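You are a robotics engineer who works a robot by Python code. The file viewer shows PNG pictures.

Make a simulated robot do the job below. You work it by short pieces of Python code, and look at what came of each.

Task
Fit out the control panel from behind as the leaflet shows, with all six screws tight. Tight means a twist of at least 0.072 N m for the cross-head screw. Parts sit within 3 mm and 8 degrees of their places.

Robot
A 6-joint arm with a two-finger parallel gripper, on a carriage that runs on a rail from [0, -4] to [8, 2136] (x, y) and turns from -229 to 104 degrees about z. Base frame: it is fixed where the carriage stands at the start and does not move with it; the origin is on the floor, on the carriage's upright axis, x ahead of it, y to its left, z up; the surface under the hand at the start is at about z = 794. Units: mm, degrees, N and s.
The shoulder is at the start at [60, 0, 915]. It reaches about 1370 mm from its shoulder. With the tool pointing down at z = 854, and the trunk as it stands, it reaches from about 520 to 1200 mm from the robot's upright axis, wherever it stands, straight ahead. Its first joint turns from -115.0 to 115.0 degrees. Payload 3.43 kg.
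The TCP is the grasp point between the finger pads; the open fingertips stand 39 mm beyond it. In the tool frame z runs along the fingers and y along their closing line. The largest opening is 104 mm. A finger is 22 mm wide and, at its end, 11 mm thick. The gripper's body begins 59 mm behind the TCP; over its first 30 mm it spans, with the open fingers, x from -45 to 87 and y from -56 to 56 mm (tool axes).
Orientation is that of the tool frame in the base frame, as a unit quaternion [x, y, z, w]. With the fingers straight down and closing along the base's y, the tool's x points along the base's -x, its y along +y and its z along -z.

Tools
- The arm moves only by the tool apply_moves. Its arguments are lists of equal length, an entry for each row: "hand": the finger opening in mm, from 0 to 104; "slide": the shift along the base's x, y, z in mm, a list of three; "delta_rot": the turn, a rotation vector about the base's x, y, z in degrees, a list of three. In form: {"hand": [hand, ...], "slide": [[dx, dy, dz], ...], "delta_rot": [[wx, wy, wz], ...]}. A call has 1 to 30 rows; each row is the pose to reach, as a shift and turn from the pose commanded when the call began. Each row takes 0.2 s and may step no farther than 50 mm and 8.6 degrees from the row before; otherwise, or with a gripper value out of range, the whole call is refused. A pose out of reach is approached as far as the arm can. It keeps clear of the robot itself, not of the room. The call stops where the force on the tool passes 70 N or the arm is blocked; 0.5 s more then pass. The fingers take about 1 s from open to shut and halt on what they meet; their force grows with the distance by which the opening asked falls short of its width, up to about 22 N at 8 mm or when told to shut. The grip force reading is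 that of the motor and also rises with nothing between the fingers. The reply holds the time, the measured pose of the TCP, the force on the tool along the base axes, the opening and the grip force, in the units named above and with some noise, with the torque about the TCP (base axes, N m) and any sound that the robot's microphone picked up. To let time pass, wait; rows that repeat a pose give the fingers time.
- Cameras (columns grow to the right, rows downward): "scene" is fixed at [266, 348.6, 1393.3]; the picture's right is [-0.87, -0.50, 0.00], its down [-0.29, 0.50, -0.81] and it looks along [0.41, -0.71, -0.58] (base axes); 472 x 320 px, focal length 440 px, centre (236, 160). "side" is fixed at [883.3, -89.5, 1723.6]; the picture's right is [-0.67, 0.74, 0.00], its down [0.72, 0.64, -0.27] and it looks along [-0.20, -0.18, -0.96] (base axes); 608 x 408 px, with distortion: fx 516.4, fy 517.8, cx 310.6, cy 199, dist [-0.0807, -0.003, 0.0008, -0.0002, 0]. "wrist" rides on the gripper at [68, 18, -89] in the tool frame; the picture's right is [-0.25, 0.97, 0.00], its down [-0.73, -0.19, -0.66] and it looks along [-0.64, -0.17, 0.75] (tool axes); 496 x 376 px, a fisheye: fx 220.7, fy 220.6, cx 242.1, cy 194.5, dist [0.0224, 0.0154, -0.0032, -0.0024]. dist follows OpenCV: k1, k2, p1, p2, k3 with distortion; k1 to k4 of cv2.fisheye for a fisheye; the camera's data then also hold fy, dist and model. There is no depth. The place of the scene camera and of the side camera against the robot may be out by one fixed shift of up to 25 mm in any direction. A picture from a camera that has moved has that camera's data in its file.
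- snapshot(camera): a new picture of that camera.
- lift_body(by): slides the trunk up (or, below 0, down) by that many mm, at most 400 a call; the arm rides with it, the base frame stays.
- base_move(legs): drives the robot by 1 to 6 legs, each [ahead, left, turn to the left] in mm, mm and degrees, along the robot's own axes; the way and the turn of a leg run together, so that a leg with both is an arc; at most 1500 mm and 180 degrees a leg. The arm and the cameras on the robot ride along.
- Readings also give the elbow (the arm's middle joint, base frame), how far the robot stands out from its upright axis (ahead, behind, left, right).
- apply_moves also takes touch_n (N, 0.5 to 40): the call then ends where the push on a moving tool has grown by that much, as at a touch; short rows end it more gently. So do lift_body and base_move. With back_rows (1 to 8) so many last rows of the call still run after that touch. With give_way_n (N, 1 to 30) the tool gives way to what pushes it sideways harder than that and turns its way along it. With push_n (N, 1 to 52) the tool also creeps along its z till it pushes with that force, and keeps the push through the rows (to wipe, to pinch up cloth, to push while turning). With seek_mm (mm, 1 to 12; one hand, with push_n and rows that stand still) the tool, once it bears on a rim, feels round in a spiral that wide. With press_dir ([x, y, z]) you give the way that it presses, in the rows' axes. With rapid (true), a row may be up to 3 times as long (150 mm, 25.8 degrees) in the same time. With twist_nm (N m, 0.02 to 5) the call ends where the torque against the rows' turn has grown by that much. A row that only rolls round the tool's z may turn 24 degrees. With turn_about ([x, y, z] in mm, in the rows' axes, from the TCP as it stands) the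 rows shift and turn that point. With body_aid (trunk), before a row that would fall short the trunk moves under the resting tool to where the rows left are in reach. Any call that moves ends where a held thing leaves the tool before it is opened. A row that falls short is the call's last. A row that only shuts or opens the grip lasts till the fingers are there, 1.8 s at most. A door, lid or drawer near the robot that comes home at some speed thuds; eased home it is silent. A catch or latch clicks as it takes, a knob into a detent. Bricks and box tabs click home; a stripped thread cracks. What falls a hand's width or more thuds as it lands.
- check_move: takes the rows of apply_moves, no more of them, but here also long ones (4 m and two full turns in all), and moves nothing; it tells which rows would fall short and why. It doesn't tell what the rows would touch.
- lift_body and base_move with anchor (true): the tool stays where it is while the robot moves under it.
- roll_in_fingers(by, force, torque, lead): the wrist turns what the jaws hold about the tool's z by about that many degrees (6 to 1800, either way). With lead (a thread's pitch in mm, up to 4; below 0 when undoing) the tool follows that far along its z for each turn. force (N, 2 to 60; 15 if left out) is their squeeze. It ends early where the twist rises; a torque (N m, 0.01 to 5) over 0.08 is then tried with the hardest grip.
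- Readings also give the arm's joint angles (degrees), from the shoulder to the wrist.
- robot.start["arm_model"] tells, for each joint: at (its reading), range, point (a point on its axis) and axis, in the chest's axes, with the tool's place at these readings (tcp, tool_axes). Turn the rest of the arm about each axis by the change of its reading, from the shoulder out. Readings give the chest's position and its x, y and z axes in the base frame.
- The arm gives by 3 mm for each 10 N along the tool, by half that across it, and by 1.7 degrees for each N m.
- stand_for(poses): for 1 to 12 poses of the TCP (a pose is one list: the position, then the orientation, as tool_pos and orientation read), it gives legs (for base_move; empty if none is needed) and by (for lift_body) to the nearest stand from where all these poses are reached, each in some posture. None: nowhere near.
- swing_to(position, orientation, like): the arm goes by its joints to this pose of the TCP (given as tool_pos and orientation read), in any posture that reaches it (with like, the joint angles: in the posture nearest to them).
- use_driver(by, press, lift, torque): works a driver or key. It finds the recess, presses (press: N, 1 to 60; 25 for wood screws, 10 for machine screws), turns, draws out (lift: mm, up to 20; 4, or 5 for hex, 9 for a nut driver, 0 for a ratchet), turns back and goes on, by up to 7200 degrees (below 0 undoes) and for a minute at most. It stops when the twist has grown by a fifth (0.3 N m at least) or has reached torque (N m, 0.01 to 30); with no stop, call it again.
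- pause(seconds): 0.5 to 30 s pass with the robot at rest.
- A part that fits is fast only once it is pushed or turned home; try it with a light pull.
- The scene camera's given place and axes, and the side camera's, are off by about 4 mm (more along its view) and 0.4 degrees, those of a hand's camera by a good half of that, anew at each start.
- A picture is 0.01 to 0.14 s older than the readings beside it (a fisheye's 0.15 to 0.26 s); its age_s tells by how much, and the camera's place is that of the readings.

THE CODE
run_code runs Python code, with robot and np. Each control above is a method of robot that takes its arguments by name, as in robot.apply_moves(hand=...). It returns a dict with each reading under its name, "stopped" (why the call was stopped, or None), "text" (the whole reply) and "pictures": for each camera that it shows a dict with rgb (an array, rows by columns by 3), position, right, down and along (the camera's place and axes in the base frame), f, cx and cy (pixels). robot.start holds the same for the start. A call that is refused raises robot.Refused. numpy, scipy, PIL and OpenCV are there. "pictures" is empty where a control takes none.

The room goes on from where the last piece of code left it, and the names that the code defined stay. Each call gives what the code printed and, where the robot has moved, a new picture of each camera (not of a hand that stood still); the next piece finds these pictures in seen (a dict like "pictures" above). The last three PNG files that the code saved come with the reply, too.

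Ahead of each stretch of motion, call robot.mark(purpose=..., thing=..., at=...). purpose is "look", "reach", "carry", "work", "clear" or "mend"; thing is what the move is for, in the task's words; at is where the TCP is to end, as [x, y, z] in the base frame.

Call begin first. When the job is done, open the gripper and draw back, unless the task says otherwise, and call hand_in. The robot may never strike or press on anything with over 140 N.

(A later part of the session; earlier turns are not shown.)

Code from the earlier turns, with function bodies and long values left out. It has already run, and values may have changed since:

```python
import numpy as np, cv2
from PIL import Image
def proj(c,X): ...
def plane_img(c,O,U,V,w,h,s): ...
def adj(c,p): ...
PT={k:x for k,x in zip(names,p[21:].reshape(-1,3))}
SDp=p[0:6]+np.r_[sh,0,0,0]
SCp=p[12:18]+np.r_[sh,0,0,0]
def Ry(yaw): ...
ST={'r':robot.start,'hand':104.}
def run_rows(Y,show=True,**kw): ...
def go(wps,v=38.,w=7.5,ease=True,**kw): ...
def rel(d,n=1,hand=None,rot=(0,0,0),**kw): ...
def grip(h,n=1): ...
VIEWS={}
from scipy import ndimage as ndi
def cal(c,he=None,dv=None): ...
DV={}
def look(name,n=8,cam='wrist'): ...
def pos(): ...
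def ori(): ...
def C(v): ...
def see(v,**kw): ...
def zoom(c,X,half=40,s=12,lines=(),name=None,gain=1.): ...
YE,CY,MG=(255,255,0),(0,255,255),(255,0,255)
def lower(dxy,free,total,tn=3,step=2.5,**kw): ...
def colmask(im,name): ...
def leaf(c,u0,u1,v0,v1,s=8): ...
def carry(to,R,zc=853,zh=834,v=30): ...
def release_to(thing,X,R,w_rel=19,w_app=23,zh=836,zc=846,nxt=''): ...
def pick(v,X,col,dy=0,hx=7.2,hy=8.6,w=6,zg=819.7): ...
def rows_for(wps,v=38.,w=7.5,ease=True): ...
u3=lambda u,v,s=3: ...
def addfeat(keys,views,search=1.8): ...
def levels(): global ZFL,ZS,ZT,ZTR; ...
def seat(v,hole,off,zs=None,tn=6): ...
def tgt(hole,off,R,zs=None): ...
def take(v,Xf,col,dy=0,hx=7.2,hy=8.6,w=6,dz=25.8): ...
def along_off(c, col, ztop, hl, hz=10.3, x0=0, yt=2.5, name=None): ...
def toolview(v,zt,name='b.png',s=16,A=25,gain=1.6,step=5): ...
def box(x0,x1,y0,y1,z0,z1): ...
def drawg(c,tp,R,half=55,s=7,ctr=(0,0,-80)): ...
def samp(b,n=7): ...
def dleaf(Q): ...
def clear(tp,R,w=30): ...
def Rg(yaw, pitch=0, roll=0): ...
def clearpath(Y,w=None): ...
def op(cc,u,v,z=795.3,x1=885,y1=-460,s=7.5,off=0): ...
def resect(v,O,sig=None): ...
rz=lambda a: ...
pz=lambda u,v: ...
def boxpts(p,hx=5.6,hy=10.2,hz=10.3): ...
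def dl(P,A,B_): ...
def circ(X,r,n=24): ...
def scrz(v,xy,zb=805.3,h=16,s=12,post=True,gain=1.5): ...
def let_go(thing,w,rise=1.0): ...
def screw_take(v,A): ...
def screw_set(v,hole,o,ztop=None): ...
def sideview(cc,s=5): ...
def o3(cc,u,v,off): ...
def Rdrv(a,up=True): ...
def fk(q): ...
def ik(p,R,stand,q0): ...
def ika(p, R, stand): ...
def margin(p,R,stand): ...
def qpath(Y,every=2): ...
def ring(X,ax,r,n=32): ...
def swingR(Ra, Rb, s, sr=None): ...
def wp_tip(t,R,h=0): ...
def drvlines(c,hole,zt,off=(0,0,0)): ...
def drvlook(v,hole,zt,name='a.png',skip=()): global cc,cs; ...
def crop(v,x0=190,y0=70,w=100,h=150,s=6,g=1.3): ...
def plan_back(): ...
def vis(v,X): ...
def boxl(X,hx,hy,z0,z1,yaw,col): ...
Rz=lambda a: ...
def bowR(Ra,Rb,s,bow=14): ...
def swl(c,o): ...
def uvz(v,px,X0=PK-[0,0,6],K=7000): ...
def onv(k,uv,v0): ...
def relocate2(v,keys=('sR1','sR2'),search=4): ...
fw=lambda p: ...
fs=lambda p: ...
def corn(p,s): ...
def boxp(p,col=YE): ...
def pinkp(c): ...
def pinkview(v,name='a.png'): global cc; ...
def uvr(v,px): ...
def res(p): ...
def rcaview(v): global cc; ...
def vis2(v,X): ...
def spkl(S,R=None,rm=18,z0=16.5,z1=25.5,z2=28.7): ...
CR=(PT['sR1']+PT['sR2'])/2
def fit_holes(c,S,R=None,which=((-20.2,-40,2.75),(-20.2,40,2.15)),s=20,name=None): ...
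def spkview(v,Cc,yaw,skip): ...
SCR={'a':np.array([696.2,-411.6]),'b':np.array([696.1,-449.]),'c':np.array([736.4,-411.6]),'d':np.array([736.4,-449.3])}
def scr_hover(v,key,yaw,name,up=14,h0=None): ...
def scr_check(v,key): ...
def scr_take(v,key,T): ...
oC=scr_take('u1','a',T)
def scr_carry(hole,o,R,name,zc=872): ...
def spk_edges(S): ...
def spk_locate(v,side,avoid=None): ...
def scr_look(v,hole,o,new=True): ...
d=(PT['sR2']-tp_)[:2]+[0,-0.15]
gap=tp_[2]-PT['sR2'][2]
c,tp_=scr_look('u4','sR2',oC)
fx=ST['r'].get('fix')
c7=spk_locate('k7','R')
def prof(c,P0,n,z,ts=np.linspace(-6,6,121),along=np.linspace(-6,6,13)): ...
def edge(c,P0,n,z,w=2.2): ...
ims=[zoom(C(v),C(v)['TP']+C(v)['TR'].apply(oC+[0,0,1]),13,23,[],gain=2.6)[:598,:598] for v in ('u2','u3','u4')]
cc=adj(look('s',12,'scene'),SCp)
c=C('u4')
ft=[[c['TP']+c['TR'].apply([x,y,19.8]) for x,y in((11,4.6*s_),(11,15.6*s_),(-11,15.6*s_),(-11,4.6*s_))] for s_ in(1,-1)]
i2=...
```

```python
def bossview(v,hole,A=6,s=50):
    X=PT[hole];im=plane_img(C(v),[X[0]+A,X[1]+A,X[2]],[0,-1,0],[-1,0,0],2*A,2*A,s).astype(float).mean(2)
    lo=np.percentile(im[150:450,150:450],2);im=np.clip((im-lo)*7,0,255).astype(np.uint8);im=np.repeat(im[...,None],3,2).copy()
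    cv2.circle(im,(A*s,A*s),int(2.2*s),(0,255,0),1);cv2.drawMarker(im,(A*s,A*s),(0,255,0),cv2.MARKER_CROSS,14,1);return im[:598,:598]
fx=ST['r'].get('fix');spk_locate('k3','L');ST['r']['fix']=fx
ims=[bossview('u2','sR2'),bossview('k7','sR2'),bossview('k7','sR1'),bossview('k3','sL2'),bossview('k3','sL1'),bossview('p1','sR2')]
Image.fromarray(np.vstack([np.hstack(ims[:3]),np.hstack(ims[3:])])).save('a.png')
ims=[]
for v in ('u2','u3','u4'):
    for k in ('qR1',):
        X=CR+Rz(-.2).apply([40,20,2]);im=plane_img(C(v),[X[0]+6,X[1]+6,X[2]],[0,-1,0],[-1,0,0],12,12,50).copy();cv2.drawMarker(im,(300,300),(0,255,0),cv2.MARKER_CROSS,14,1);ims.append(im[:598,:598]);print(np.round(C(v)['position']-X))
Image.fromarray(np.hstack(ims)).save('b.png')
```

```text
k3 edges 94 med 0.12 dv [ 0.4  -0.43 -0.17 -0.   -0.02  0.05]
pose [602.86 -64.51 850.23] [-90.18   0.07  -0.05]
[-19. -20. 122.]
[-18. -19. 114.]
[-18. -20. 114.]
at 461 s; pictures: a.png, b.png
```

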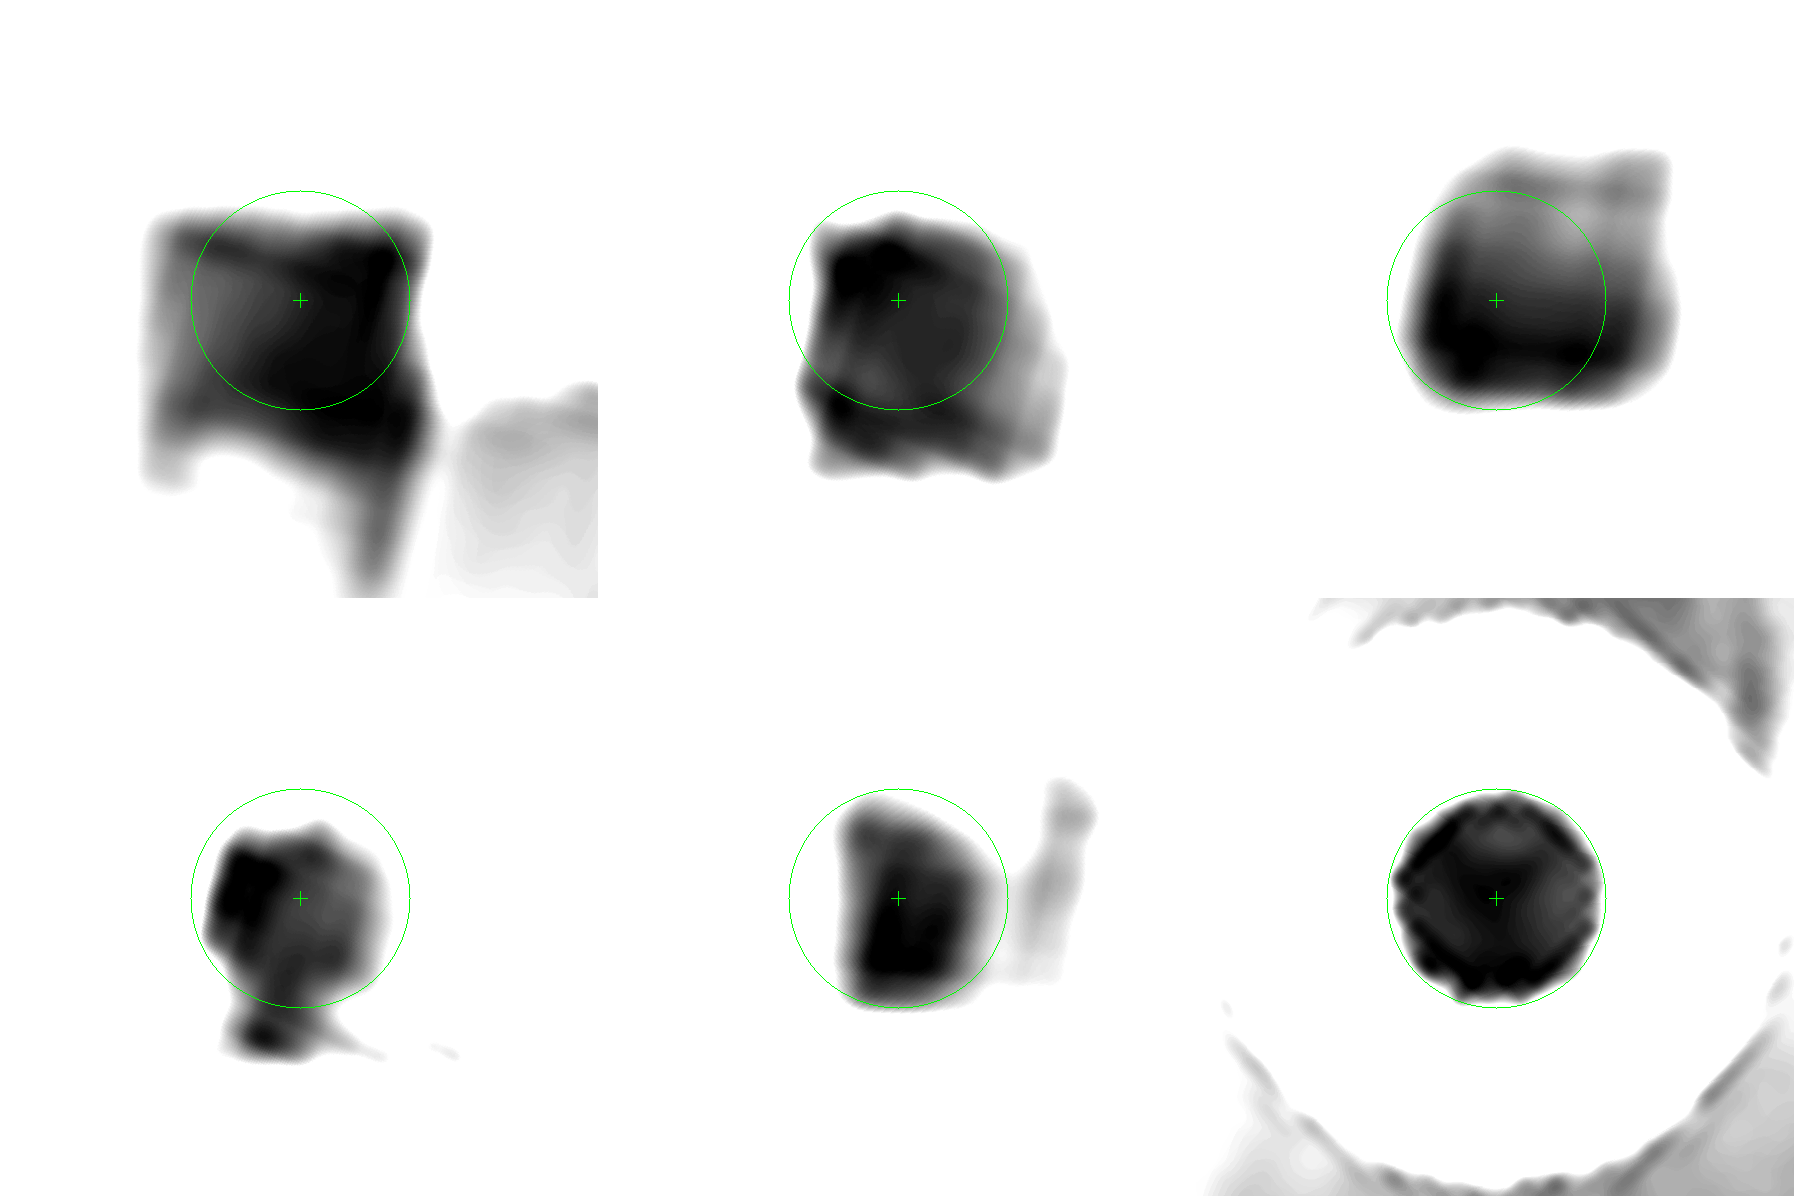

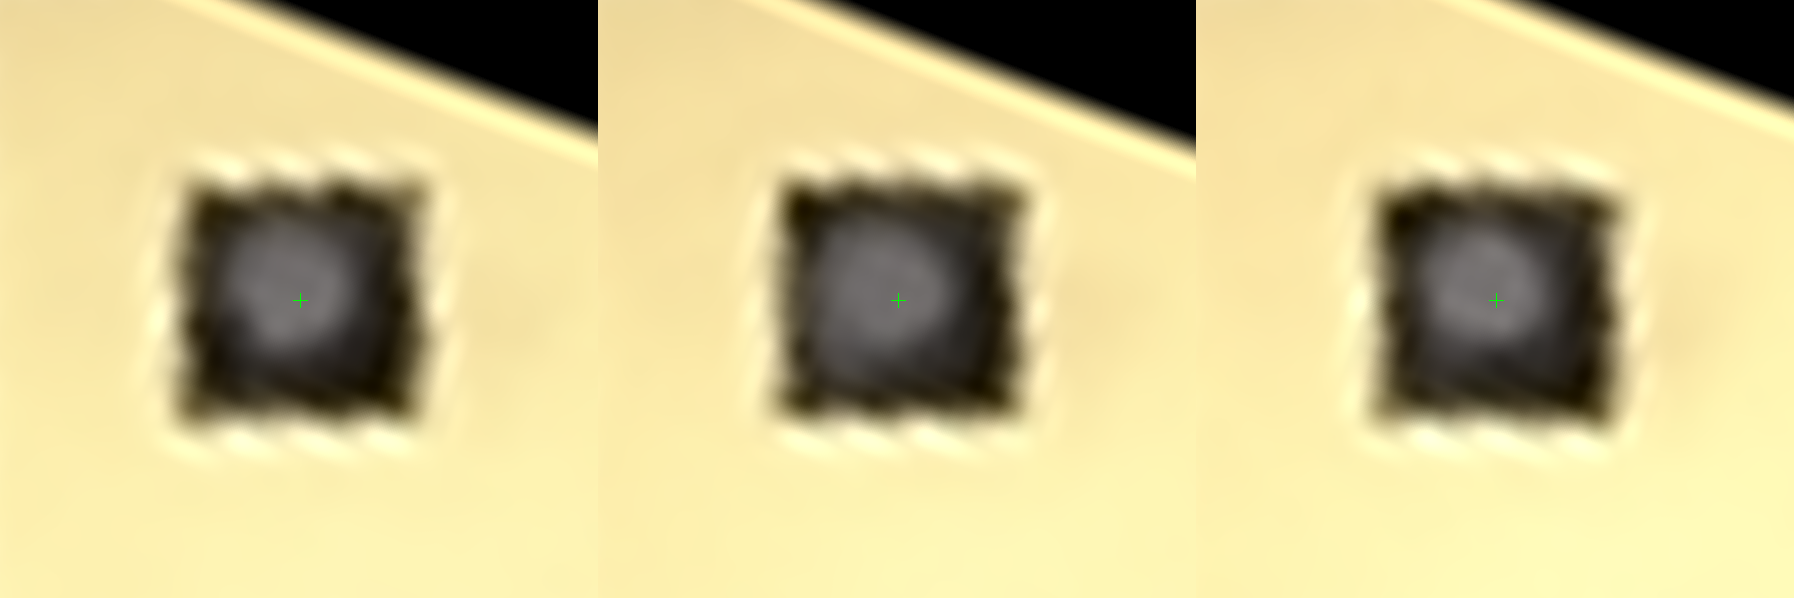

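```python
r=lower([-0.7,0.0],-0.4,4.5,tn=2.5,step=0.8)
c,tp_=scr_look('u5','sR2',oC)
```

```text
t 463.1 pos [558.7, -413.5, 833.5] ypr [179.66   0.23   0.  ] F [-1.2, 0.3, -0.7] M [0.0, 0.0, 0.01] w 9.1 gf 21.8 stop: stopped in row 6: the force on the tool changed by as much as was asked; the commanded pose now lies on the row's line, as far along as the tool got
    {"joints allow a turn about the tool's z of": [50.0, -290.0], 'stopped in row 6': "the force on the tool changed by as much as was asked; the commanded pose now lies on the row's line, as far along as the tool got"}
u5 edges 68 med 0.13 dv [-0.83  0.48  0.63 -0.01 -0.01 -0.18]
pose [ 557.26 -413.47  833.38] [179.51   0.2    0.05]
tip-hole [-0.04 -0.58 -0.24]
at 463 s; pictures: scene, wrist, side, a.png
```

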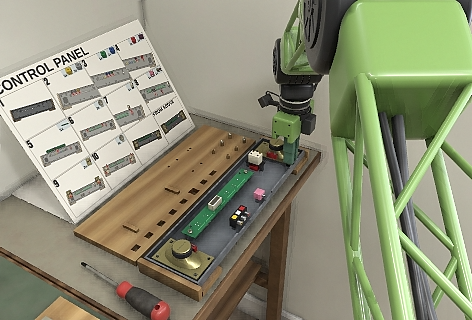

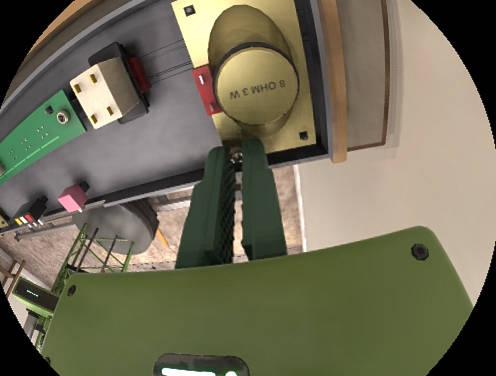

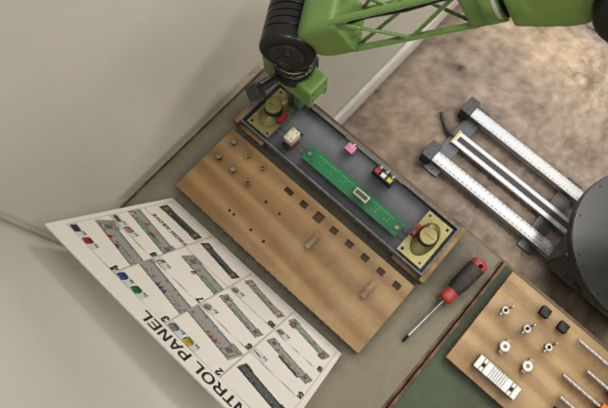

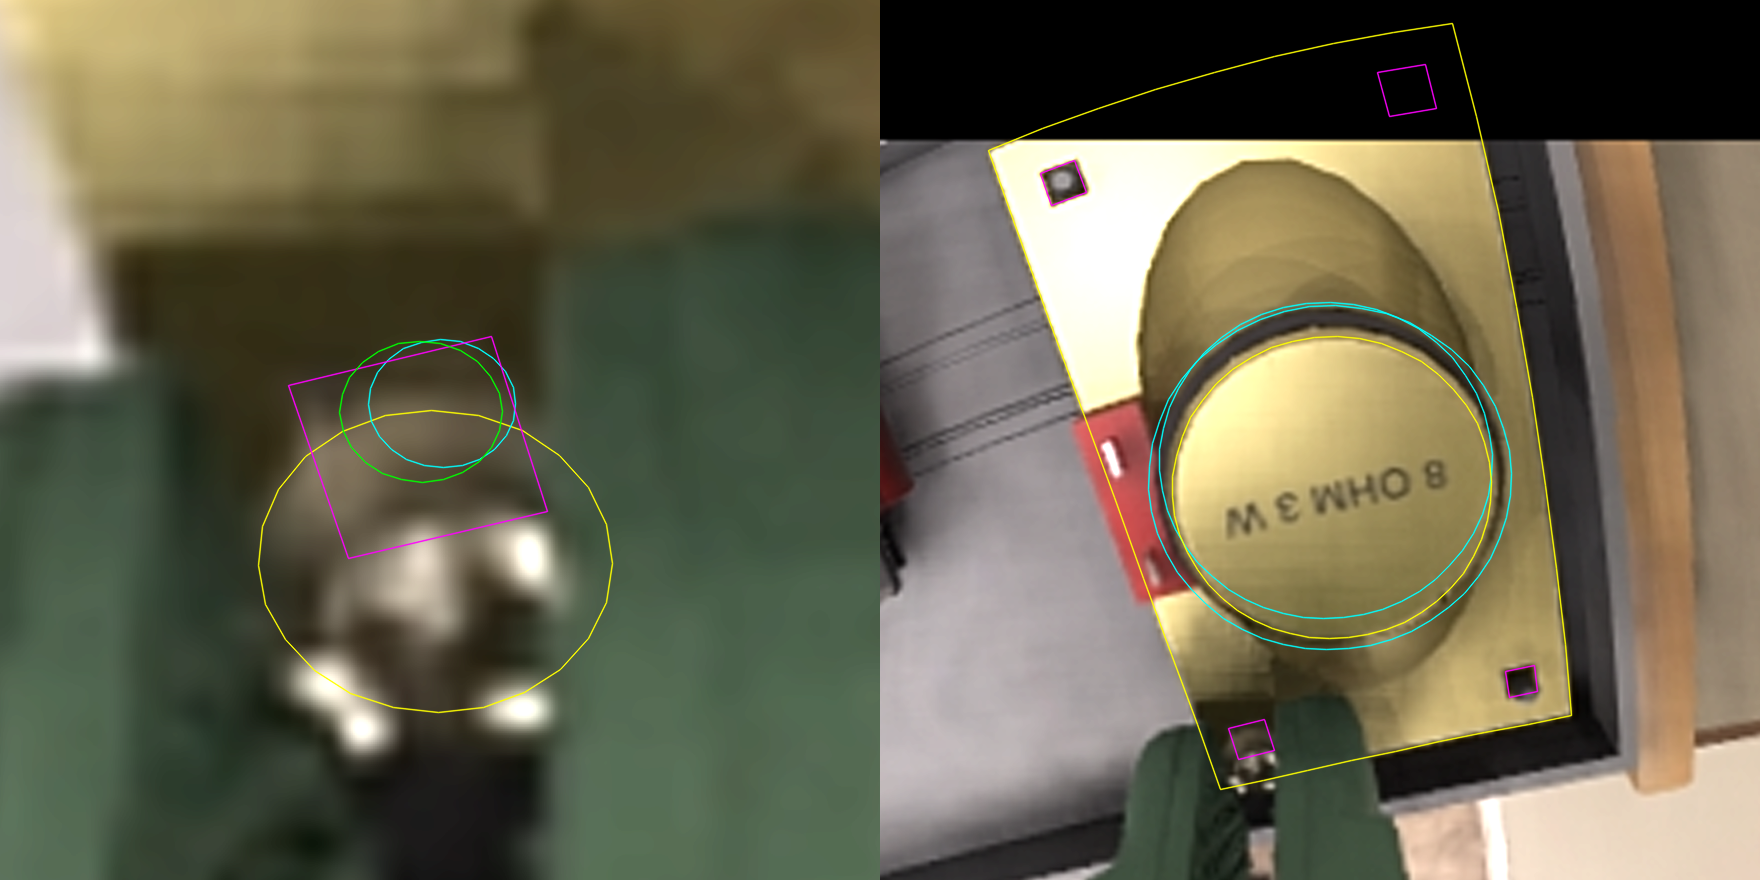

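```python
def scr_release(v,hole,name):
    p0=pos();robot.mark(purpose='clear',thing=name,at=[float(x) for x in p0+[0,0,20]])
    run_rows([[0,0,1.0,0,0,0,13.5],[0,0,2,0,0,0,14],[0,0,5,0,0,0,15],[0,0,5.2,0,0,0,15]])
    look(v);c=cal(VIEWS[v]);c=spk_locate(v,hole[1],avoid=(proj(c,PT[hole]+[0,0,6]),12));q=PT[hole]+[0,0,5.4]
    L=[(circ(q,4.55),YE),(circ(q+[0,0,2],4.55),CY),([q+[0,0,3.6]],MG)]
    cc=adj(look('s',8,'scene'),SCp)
    Image.fromarray(np.hstack([zoom(c,q,18,16.6,L,gain=2.0)[:597,:597],zoom(c,q,18,16.6,[],gain=2.0)[:597,:597],zoom(cc,q,12,25,L,gain=1.6)[:597,:597]])).save('a.png');return c
c=scr_release('u6','sR2','first speaker screw')
```

```text
t 464.5 pos [557.6, -413.0, 838.3] ypr [179.66  -0.23   0.34] F [0.0, 0.5, -0.4] M [0.03, -0.03, 0.01] w 14.0 gf 0.1 stop: None
    {"joints allow a turn about the tool's z of": [50.0, -290.0]}
u6 edges 66 med 0.11 dv [-0.74 -0.56  0.23 -0.02  0.02 -0.12]
pose [ 557.08 -414.23  838.41] [179.49  -0.23   0.34]
at 465 s; pictures: scene, wrist, side, a.png
```

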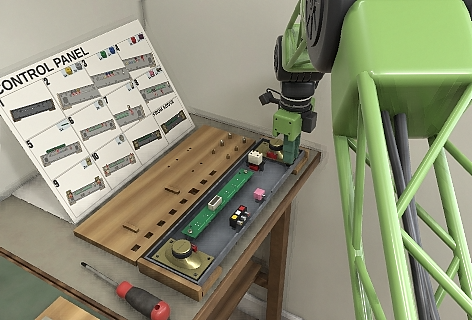

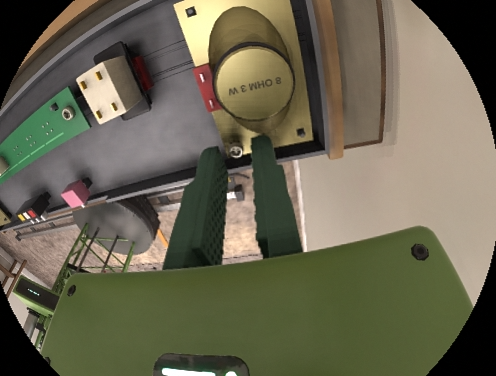

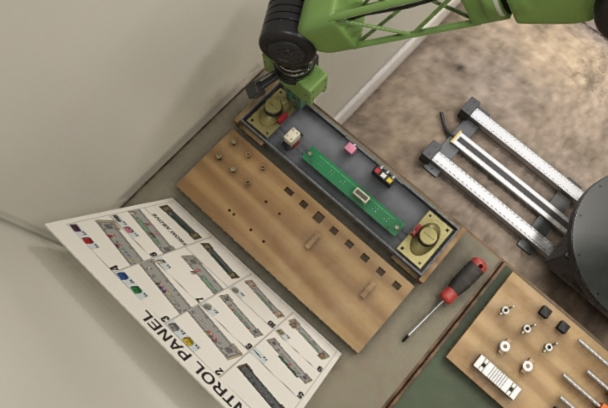

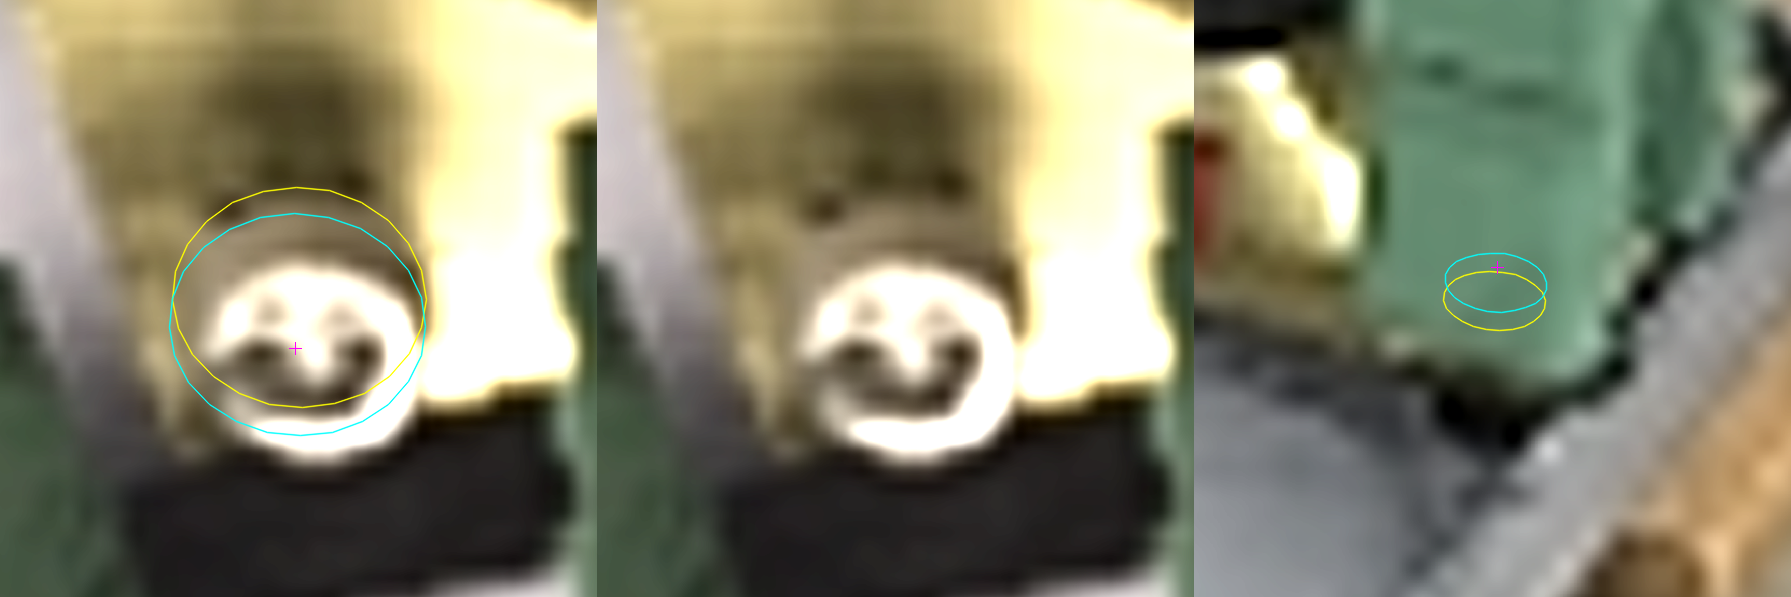

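```python
W_,T,Rt=scr_hover('u7','b',-180,'second speaker screw',up=22);T[2]=824.4
Y=rows_for(W_,v=30,w=7.8);qpath(Y);o=clearpath(Y);print(np.round(pos()+Y[:,:3]))
r=run_rows(Y)
c,im=scr_check('u7','b')
cc=adj(look('s',16,'scene'),SCp);cs=adj(look('s',16,'side'),SDp);q=PT['sR2']+[0,0,5.4];L=[(circ(q,4.55),YE),(circ(q+[0,0,2],4.55),CY),([q+[0,0,3.6]],MG)]
Image.fromarray(np.hstack([im[50:648,50:648],zoom(cc,q,10,30,L,gain=1.3)[:598,:598],zoom(cs,q,10,30,L,gain=1.3)[:598,:598]])).save('a.png')
```

```text
min margin [ 10.4  72.2  39.9 163.6  42.7  45.9] max step [1.2 2.8 6.2 0.1 3.3 1.1] end [ 11.  66.  42.  -0.  72. 126.]
min wall 18.6 leaf 123.9 bodyz 895
[[ 557. -414.  854.]
 [ 572. -418.  876.]
 [ 598. -425.  875.]
 [ 629. -433.  873.]
 [ 658. -440.  869.]
 [ 681. -447.  861.]
 [ 692. -449.  845.]
 [ 692. -449.  838.]
 [ 692. -449.  836.]
 [ 692. -449.  836.]
 [ 692. -449.  836.]]
t 466.9 pos [693.2, -447.9, 834.4] ypr [-179.77   -0.     -0.34] F [0.6, 0.2, 0.0] M [0.01, 0.02, 0.02] w 14.0 gf 0.1 stop: None
    {"joints allow a turn about the tool's z of": [40.0, -290.0]}
u7 n 9 rms 0.25 dv [-0.02 -0.3   1.37  0.09 -0.14  0.02] e1 e2 k5 k6 k7 t1 t2 t3 t4
pose [ 692.07 -448.42  835.23] [-179.78   -0.16   -0.25]
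screw in tool [ 3.94  0.47 30.54]
at 467 s; pictures: scene, wrist, side, a.png
```

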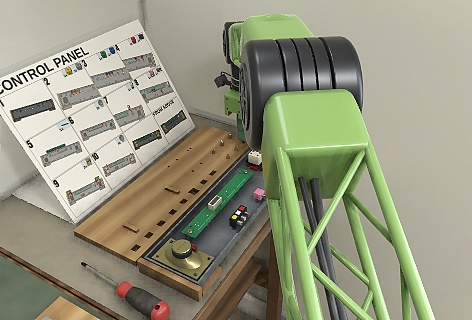

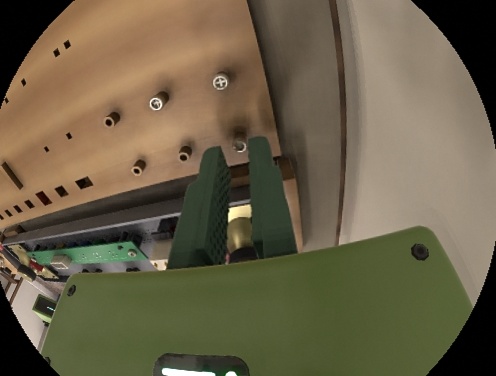

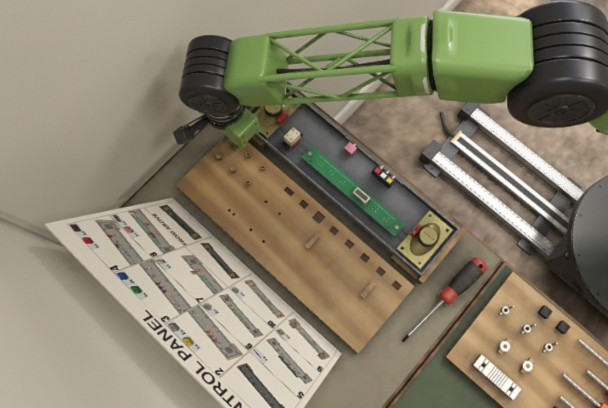

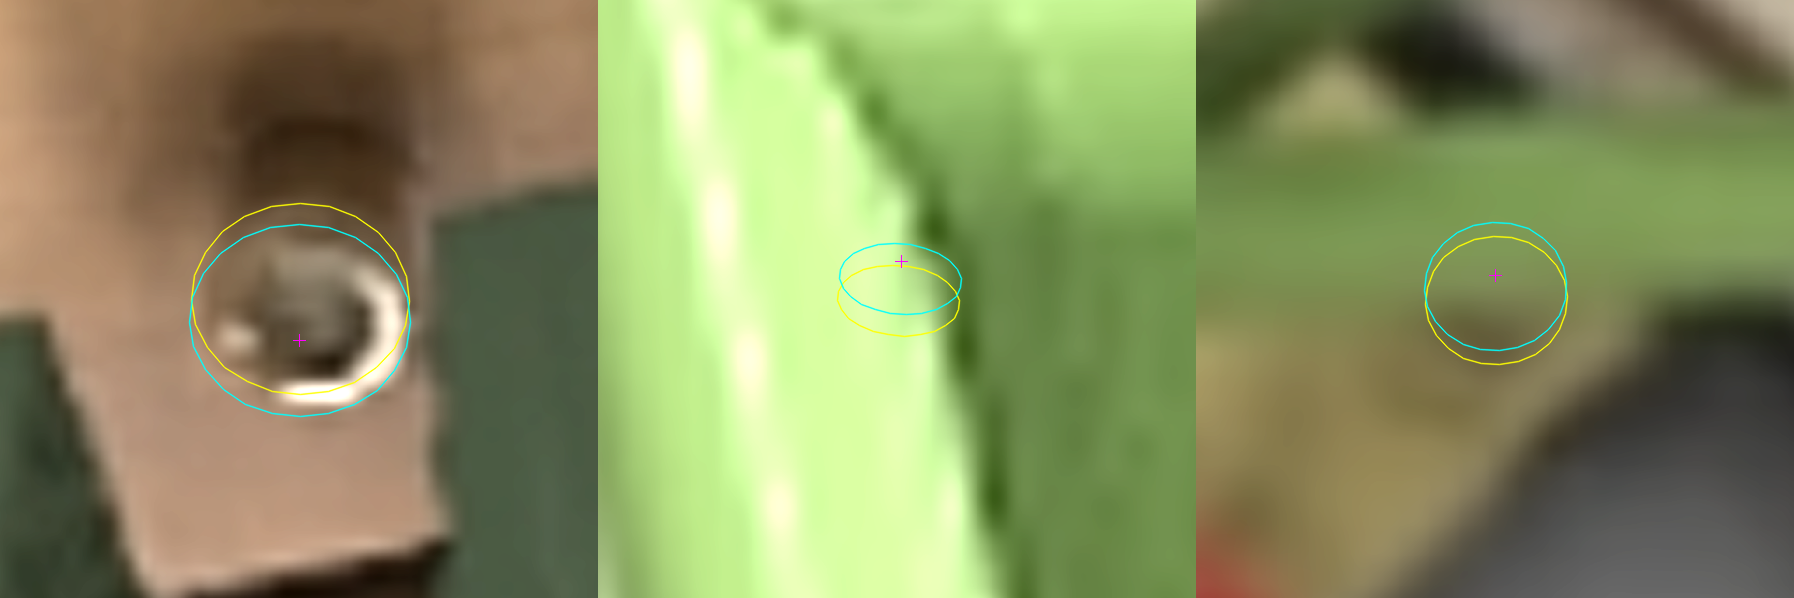

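```python
SCR['b']=SCR['b']+[0.45,-0.15];T=np.r_[SCR['b']+Rt.apply([-4,0.3,0])[:2],824.4]
def scr_take(v,key,T):
    go([(T,None,None)],v=6,touch_n=4,ease=False);c=see(v+'a')
    if c['TP'][2]>825.0: rel([0,0,824.3-c['TP'][2]],1)
    grip(2);c=see(v+'g');o=c['TR'].inv().apply(np.r_[SCR[key],804.7]-c['TP']);print('off',np.round(o,2));o[1]=-0.3
    im=toolview(v+'g',o[2]-2,None,s=26,A=14,gain=1.8);cv2.circle(im,(int((o[0]+14)*26),int((o[1]+14)*26)),int(4.75*26),(0,255,255),1);Image.fromarray(im).save('b.png');return o
oC=scr_take('u7','b',T)
if 8.5<ST['r']['grip_width']<9.8:
    scr_carry('sL2',oC,Ry(-180),'second speaker screw',zc=882)
    c,tp_=scr_look('u8','sL2',oC)
    cc=adj(look('s',16,'scene'),SCp);cs=adj(look('s',16,'side'),SDp);q=PT['sR2']+[0,0,5.4];L=[(circ(q,4.55),YE),(circ(q+[0,0,2],4.55),CY),([q+[0,0,3.6]],MG)]
    Image.fromarray(np.hstack([zoom(cc,q,10,30,L,gain=1.3)[:598,:598],zoom(cs,q,10,30,L,gain=1.3)[:598,:598]])).save('c.png')
```

```text
t 467.9 pos [692.2, -448.0, 825.0] ypr [-179.77   -0.     -0.34] F [-0.2, 0.4, -0.1] M [0.02, 0.0, -0.04] w 14.0 gf 0.0 stop: None
    {"joints allow a turn about the tool's z of": [40.0, -290.0]}
u7a n 8 rms 0.29 dv [ 0.47 -1.42 -0.18  0.03 -0.12  0.06] e1 e2 k6 k7 t1 t2 t3 t4
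pose [ 692.7  -449.91  824.29] [-179.79   -0.13   -0.32]
t 468.4 pos [692.2, -447.9, 824.9] ypr [-179.77   -0.     -0.34] F [-0.9, 0.5, -0.1] M [0.02, 0.03, 0.0] w 9.0 gf 21.9 stop: None
    {'mean force': [-0.48, 0.32, 0.27], "joints allow a turn about the tool's z of": [40.0, -290.0]}
u7g n 8 rms 0.29 dv [ 0.49 -1.7  -0.34  0.01 -0.14  0.05] e1 e2 k6 k7 t1 t2 t3 t4
pose [ 692.76 -450.08  824.03] [-179.8    -0.14   -0.34]
off [ 3.75 -1.03 19.34]
min margin [ 15.5  52.7  31.7 163.9  42.7  35.2] max step [0.9 2.7 6.2 0.  3.5 0.9] end [  0.  37. 115.   0.  28. 137.]
min wall 19.2 leaf 124.4 bodyz 896
t 473.1 pos [560.3, -43.4, 838.8] ypr [-179.89    0.11   -0.  ] F [-0.2, 0.2, -0.4] M [-0.01, 0.02, 0.01] w 9.0 gf 21.4 stop: None
    {"joints allow a turn about the tool's z of": [30.0, -310.0]}
u8 edges 73 med 0.15 dv [-0.81 -0.68  0.03 -0.01  0.    0.32]
pose [559.41 -44.03 839.62] [-179.54    0.12   -0.03]
tip-hole [ 0.29 -0.27  5.59]
at 473 s; pictures: scene, wrist, side, b.png, a.png, c.png
```

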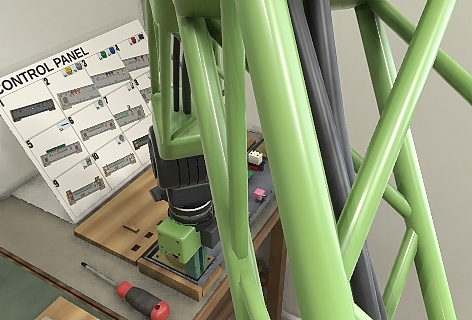

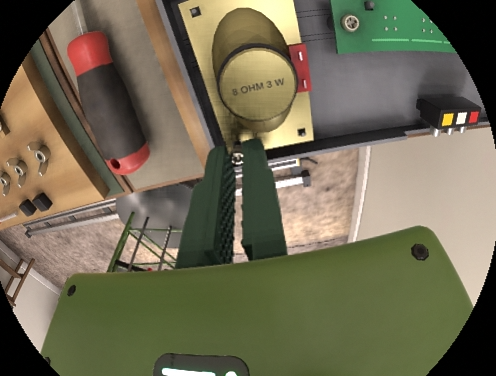

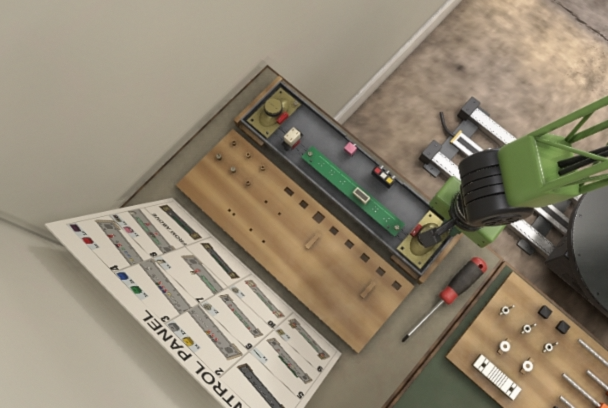

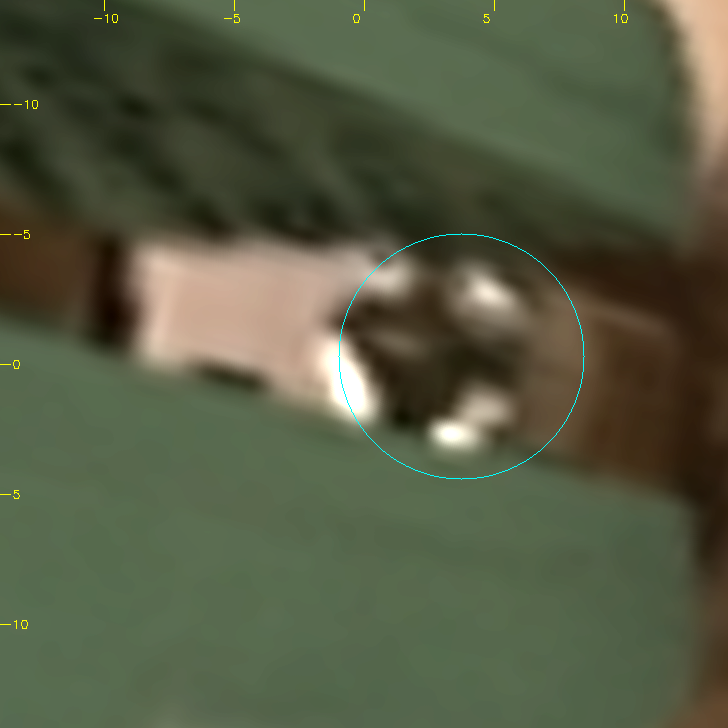

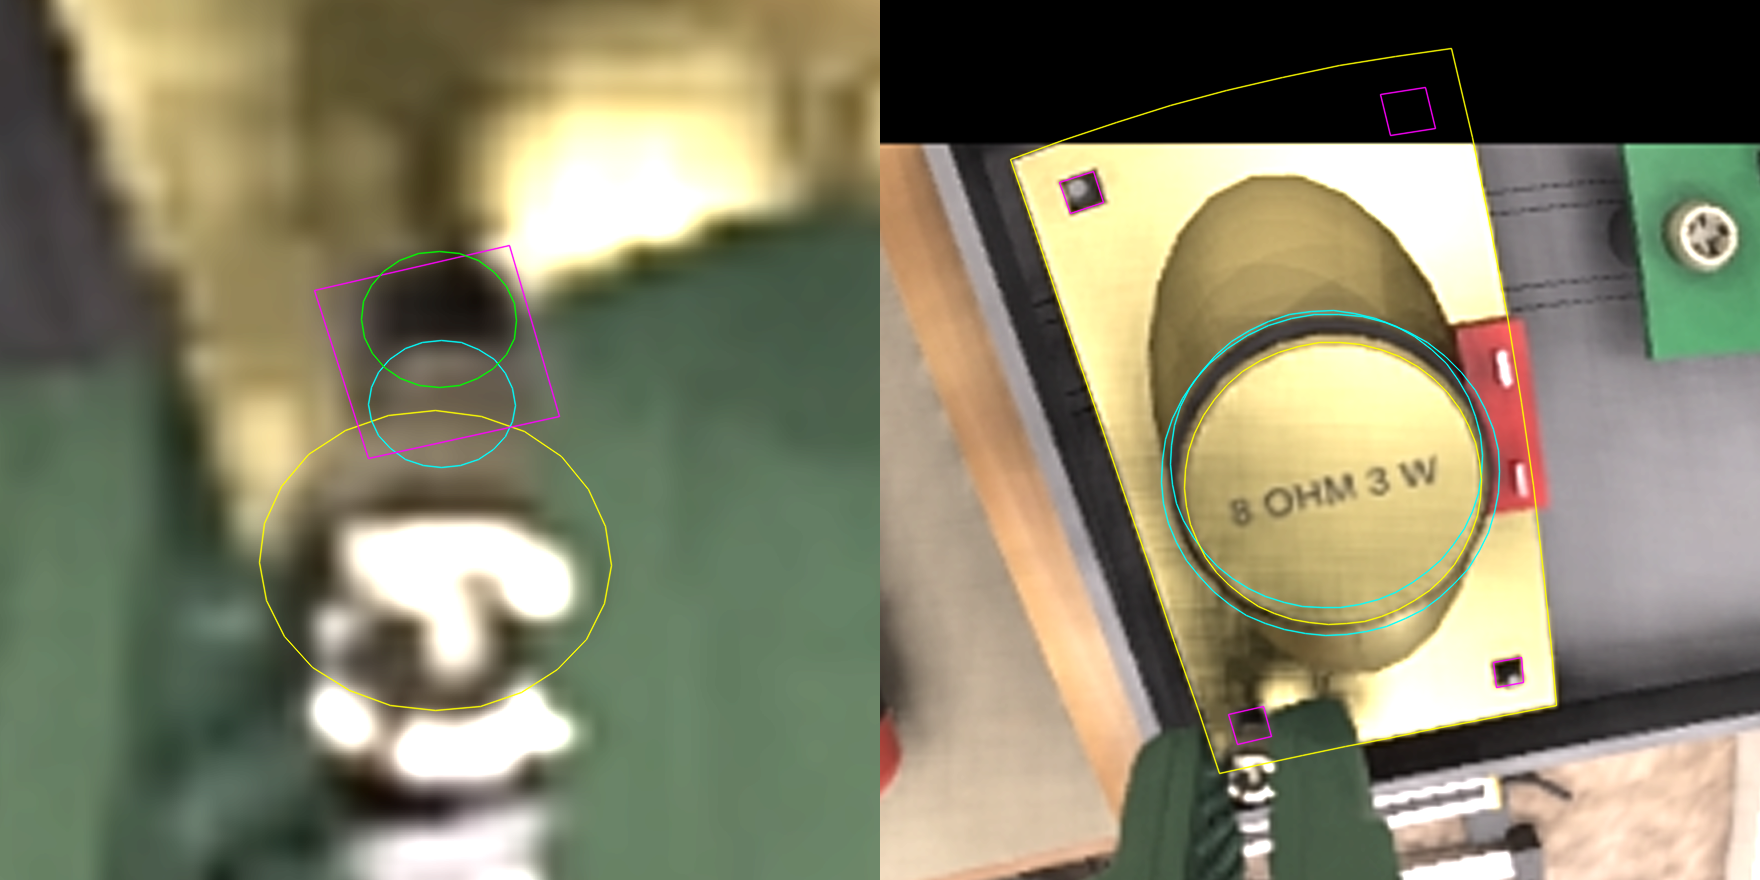

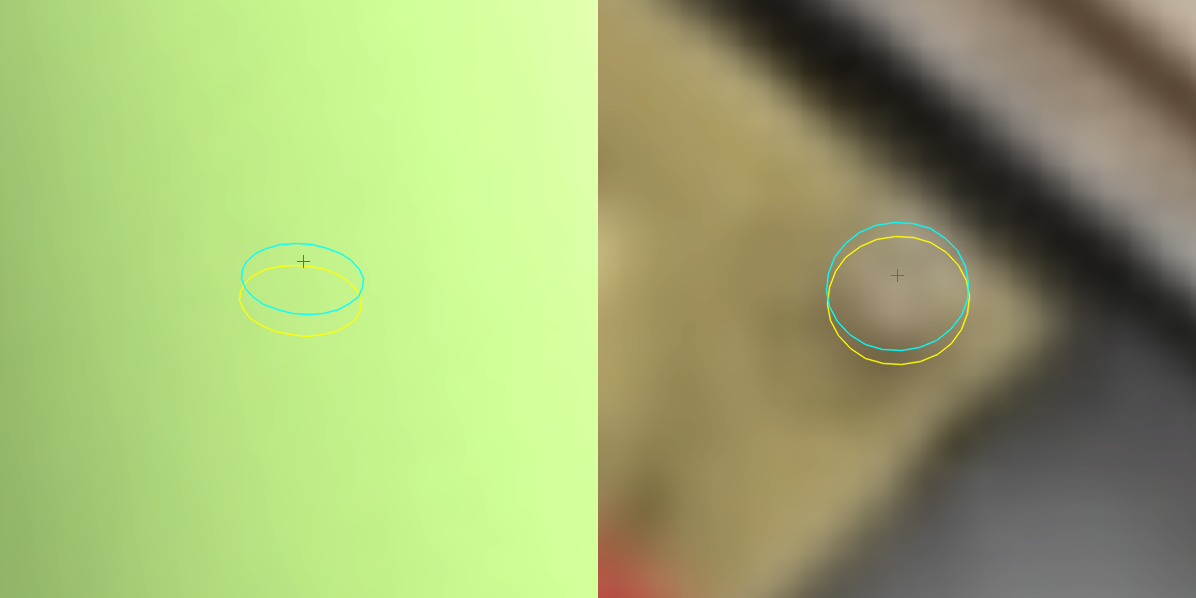

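```python
import inspect
print(pos(),ori())
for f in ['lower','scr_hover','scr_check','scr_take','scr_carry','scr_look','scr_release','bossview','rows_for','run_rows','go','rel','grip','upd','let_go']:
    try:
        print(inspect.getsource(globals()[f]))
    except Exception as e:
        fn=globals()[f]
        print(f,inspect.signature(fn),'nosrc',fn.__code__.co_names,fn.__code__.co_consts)
print(SCR,PT,tp_,oC)
```

```text
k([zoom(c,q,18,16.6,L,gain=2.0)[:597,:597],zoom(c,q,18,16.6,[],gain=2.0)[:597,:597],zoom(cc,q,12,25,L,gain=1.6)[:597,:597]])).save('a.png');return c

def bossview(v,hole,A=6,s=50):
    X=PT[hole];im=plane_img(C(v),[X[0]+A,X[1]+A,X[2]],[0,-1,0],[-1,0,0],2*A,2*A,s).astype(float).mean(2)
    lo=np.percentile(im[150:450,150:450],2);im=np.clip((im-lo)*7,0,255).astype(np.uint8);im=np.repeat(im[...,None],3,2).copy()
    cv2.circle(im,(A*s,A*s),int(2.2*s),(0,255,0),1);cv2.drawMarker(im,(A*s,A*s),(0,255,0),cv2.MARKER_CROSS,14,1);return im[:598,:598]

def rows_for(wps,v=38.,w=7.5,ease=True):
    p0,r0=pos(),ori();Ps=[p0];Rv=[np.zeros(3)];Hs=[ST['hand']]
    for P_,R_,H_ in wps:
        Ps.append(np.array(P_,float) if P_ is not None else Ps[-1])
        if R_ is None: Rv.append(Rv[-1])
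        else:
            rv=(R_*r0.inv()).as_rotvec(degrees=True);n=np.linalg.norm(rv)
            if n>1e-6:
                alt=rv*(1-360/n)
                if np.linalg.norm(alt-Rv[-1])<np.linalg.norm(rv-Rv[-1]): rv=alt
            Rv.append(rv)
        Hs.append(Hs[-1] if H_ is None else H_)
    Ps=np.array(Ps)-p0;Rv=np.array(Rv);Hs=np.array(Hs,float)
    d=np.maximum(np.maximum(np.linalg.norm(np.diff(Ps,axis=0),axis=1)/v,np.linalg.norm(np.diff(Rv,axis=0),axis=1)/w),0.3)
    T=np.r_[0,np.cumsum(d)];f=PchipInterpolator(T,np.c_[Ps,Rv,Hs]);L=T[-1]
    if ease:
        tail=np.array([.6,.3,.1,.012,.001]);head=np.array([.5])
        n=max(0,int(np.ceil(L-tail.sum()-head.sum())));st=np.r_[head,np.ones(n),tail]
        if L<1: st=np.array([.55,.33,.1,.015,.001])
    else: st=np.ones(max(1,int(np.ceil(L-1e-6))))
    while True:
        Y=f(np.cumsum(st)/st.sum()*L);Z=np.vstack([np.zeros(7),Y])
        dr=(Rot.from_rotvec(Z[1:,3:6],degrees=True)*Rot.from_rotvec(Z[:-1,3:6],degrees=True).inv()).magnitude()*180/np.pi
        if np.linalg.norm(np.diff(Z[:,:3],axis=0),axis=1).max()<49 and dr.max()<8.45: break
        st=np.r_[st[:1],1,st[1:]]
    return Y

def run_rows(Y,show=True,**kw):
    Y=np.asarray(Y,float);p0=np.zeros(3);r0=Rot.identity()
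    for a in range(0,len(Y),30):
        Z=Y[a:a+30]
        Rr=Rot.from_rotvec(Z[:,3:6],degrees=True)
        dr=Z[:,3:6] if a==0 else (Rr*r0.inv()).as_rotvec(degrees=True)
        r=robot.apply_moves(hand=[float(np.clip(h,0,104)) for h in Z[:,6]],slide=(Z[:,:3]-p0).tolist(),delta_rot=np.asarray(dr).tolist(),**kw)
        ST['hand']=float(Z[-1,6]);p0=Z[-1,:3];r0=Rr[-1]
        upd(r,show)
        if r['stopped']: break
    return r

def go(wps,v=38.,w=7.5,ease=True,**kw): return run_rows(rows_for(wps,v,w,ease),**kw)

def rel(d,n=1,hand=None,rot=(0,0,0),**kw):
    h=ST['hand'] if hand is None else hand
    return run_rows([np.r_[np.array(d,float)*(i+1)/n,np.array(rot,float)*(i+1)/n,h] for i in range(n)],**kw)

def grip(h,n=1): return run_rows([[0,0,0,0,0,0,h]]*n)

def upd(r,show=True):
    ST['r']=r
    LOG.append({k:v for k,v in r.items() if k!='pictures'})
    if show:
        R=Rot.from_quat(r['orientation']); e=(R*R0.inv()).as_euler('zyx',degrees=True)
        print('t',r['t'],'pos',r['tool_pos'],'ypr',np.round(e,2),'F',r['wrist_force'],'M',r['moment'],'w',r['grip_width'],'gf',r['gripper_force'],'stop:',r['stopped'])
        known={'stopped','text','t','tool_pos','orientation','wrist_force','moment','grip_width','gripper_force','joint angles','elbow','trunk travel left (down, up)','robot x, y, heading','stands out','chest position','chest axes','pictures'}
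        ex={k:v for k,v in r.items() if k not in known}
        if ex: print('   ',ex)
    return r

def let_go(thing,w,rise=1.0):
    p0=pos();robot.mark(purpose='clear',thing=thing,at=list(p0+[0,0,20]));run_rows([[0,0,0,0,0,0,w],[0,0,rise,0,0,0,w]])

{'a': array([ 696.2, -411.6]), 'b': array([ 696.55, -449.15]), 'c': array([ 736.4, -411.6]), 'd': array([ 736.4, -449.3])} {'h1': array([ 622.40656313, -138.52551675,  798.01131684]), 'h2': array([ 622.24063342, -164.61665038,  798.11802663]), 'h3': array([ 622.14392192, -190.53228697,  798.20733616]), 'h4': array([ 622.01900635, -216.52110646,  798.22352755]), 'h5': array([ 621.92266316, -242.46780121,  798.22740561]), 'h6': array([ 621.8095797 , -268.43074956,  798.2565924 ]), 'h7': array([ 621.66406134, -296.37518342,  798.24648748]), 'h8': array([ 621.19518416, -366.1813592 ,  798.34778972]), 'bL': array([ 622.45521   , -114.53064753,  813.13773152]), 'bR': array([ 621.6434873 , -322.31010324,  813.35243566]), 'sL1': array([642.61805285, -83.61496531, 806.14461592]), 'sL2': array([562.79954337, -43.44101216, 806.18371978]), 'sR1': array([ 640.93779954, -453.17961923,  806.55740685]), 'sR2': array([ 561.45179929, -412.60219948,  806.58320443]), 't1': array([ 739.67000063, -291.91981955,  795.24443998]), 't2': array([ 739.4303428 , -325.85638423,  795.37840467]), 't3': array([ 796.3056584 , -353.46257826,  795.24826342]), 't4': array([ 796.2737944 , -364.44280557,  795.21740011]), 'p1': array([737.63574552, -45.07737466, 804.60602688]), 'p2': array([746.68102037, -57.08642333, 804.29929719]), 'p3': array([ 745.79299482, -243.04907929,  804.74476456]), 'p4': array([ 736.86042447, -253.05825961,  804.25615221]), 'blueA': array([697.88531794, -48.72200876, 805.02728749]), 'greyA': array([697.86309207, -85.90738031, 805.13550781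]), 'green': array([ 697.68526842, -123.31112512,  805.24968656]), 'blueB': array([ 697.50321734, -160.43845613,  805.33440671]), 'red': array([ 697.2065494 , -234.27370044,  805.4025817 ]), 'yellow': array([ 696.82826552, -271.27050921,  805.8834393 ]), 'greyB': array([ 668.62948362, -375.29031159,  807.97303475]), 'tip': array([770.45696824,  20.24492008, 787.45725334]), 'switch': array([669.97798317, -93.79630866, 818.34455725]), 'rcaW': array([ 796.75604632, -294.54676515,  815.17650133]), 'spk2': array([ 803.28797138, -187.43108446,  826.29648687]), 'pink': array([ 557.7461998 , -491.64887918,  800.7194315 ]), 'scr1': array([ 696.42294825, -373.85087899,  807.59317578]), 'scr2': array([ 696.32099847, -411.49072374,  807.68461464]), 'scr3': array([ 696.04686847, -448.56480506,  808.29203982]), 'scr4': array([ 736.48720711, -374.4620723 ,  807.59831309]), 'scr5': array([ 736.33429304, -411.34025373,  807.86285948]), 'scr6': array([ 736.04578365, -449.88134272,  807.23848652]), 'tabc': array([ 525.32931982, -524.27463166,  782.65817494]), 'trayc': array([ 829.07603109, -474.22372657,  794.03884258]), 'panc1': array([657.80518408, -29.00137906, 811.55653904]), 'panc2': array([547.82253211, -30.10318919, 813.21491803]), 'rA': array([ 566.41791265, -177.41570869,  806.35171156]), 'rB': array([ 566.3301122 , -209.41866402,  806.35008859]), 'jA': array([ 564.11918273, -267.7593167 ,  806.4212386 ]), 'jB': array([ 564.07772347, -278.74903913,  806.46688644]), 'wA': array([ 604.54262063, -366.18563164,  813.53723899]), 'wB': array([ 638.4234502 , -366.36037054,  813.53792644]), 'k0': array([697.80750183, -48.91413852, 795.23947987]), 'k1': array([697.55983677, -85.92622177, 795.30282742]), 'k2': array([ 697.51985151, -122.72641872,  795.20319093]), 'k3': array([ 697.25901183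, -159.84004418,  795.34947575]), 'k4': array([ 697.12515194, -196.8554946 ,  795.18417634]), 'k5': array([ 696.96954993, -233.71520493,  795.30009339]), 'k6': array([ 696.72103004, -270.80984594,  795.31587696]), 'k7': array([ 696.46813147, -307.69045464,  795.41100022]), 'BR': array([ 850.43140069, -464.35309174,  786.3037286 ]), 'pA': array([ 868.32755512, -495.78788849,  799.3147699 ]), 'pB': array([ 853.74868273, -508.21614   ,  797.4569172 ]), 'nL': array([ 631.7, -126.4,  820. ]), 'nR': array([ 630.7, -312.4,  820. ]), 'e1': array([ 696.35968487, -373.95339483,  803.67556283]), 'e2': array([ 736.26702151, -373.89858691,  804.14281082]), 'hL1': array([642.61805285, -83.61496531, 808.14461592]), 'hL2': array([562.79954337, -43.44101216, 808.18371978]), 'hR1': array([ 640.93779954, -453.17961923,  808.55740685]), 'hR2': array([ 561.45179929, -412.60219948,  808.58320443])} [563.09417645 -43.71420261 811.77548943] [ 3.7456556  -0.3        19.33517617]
at 473 s; pictures: none, as the robot has not moved
```

```python
print(pos(),ori().as_quat())
```

```text
[559.4096022  -44.02805816 839.61866409] [ 0.99999136  0.00401079 -0.00105281  0.00028639]
at 473 s; pictures: none, as the robot has not moved
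```

```python
d=(PT['sL2']-tp_)[:2]; gap=tp_[2]-PT['sL2'][2]; lower(d,gap-4,gap+4,tn=2.5,step=1.1)
c,tp_=scr_look('u9','sL2',oC)
```

```text
t 475.4 pos [559.4, -43.1, 832.7] ypr [-179.89    0.11   -0.  ] F [-0.7, -0.3, 0.0] M [0.01, -0.02, 0.03] w 9.0 gf 22.1 stop: stopped in row 9: the force on the tool changed by as much as was asked; the commanded pose now lies on the row's line, as far along as the tool got
    {"joints allow a turn about the tool's z of": [30.0, -310.0], 'stopped in row 9': "the force on the tool changed by as much as was asked; the commanded pose now lies on the row's line, as far along as the tool got"}
u9 edges 70 med 0.15 dv [-0.05 -0.08  0.19 -0.01 -0.01  0.28]
pose [559.2  -43.52 833.04] [-179.58    0.13   -0.07]
tip-hole [ 0.08  0.22 -0.99]
at 475 s; pictures: scene, wrist, side, a.png
```

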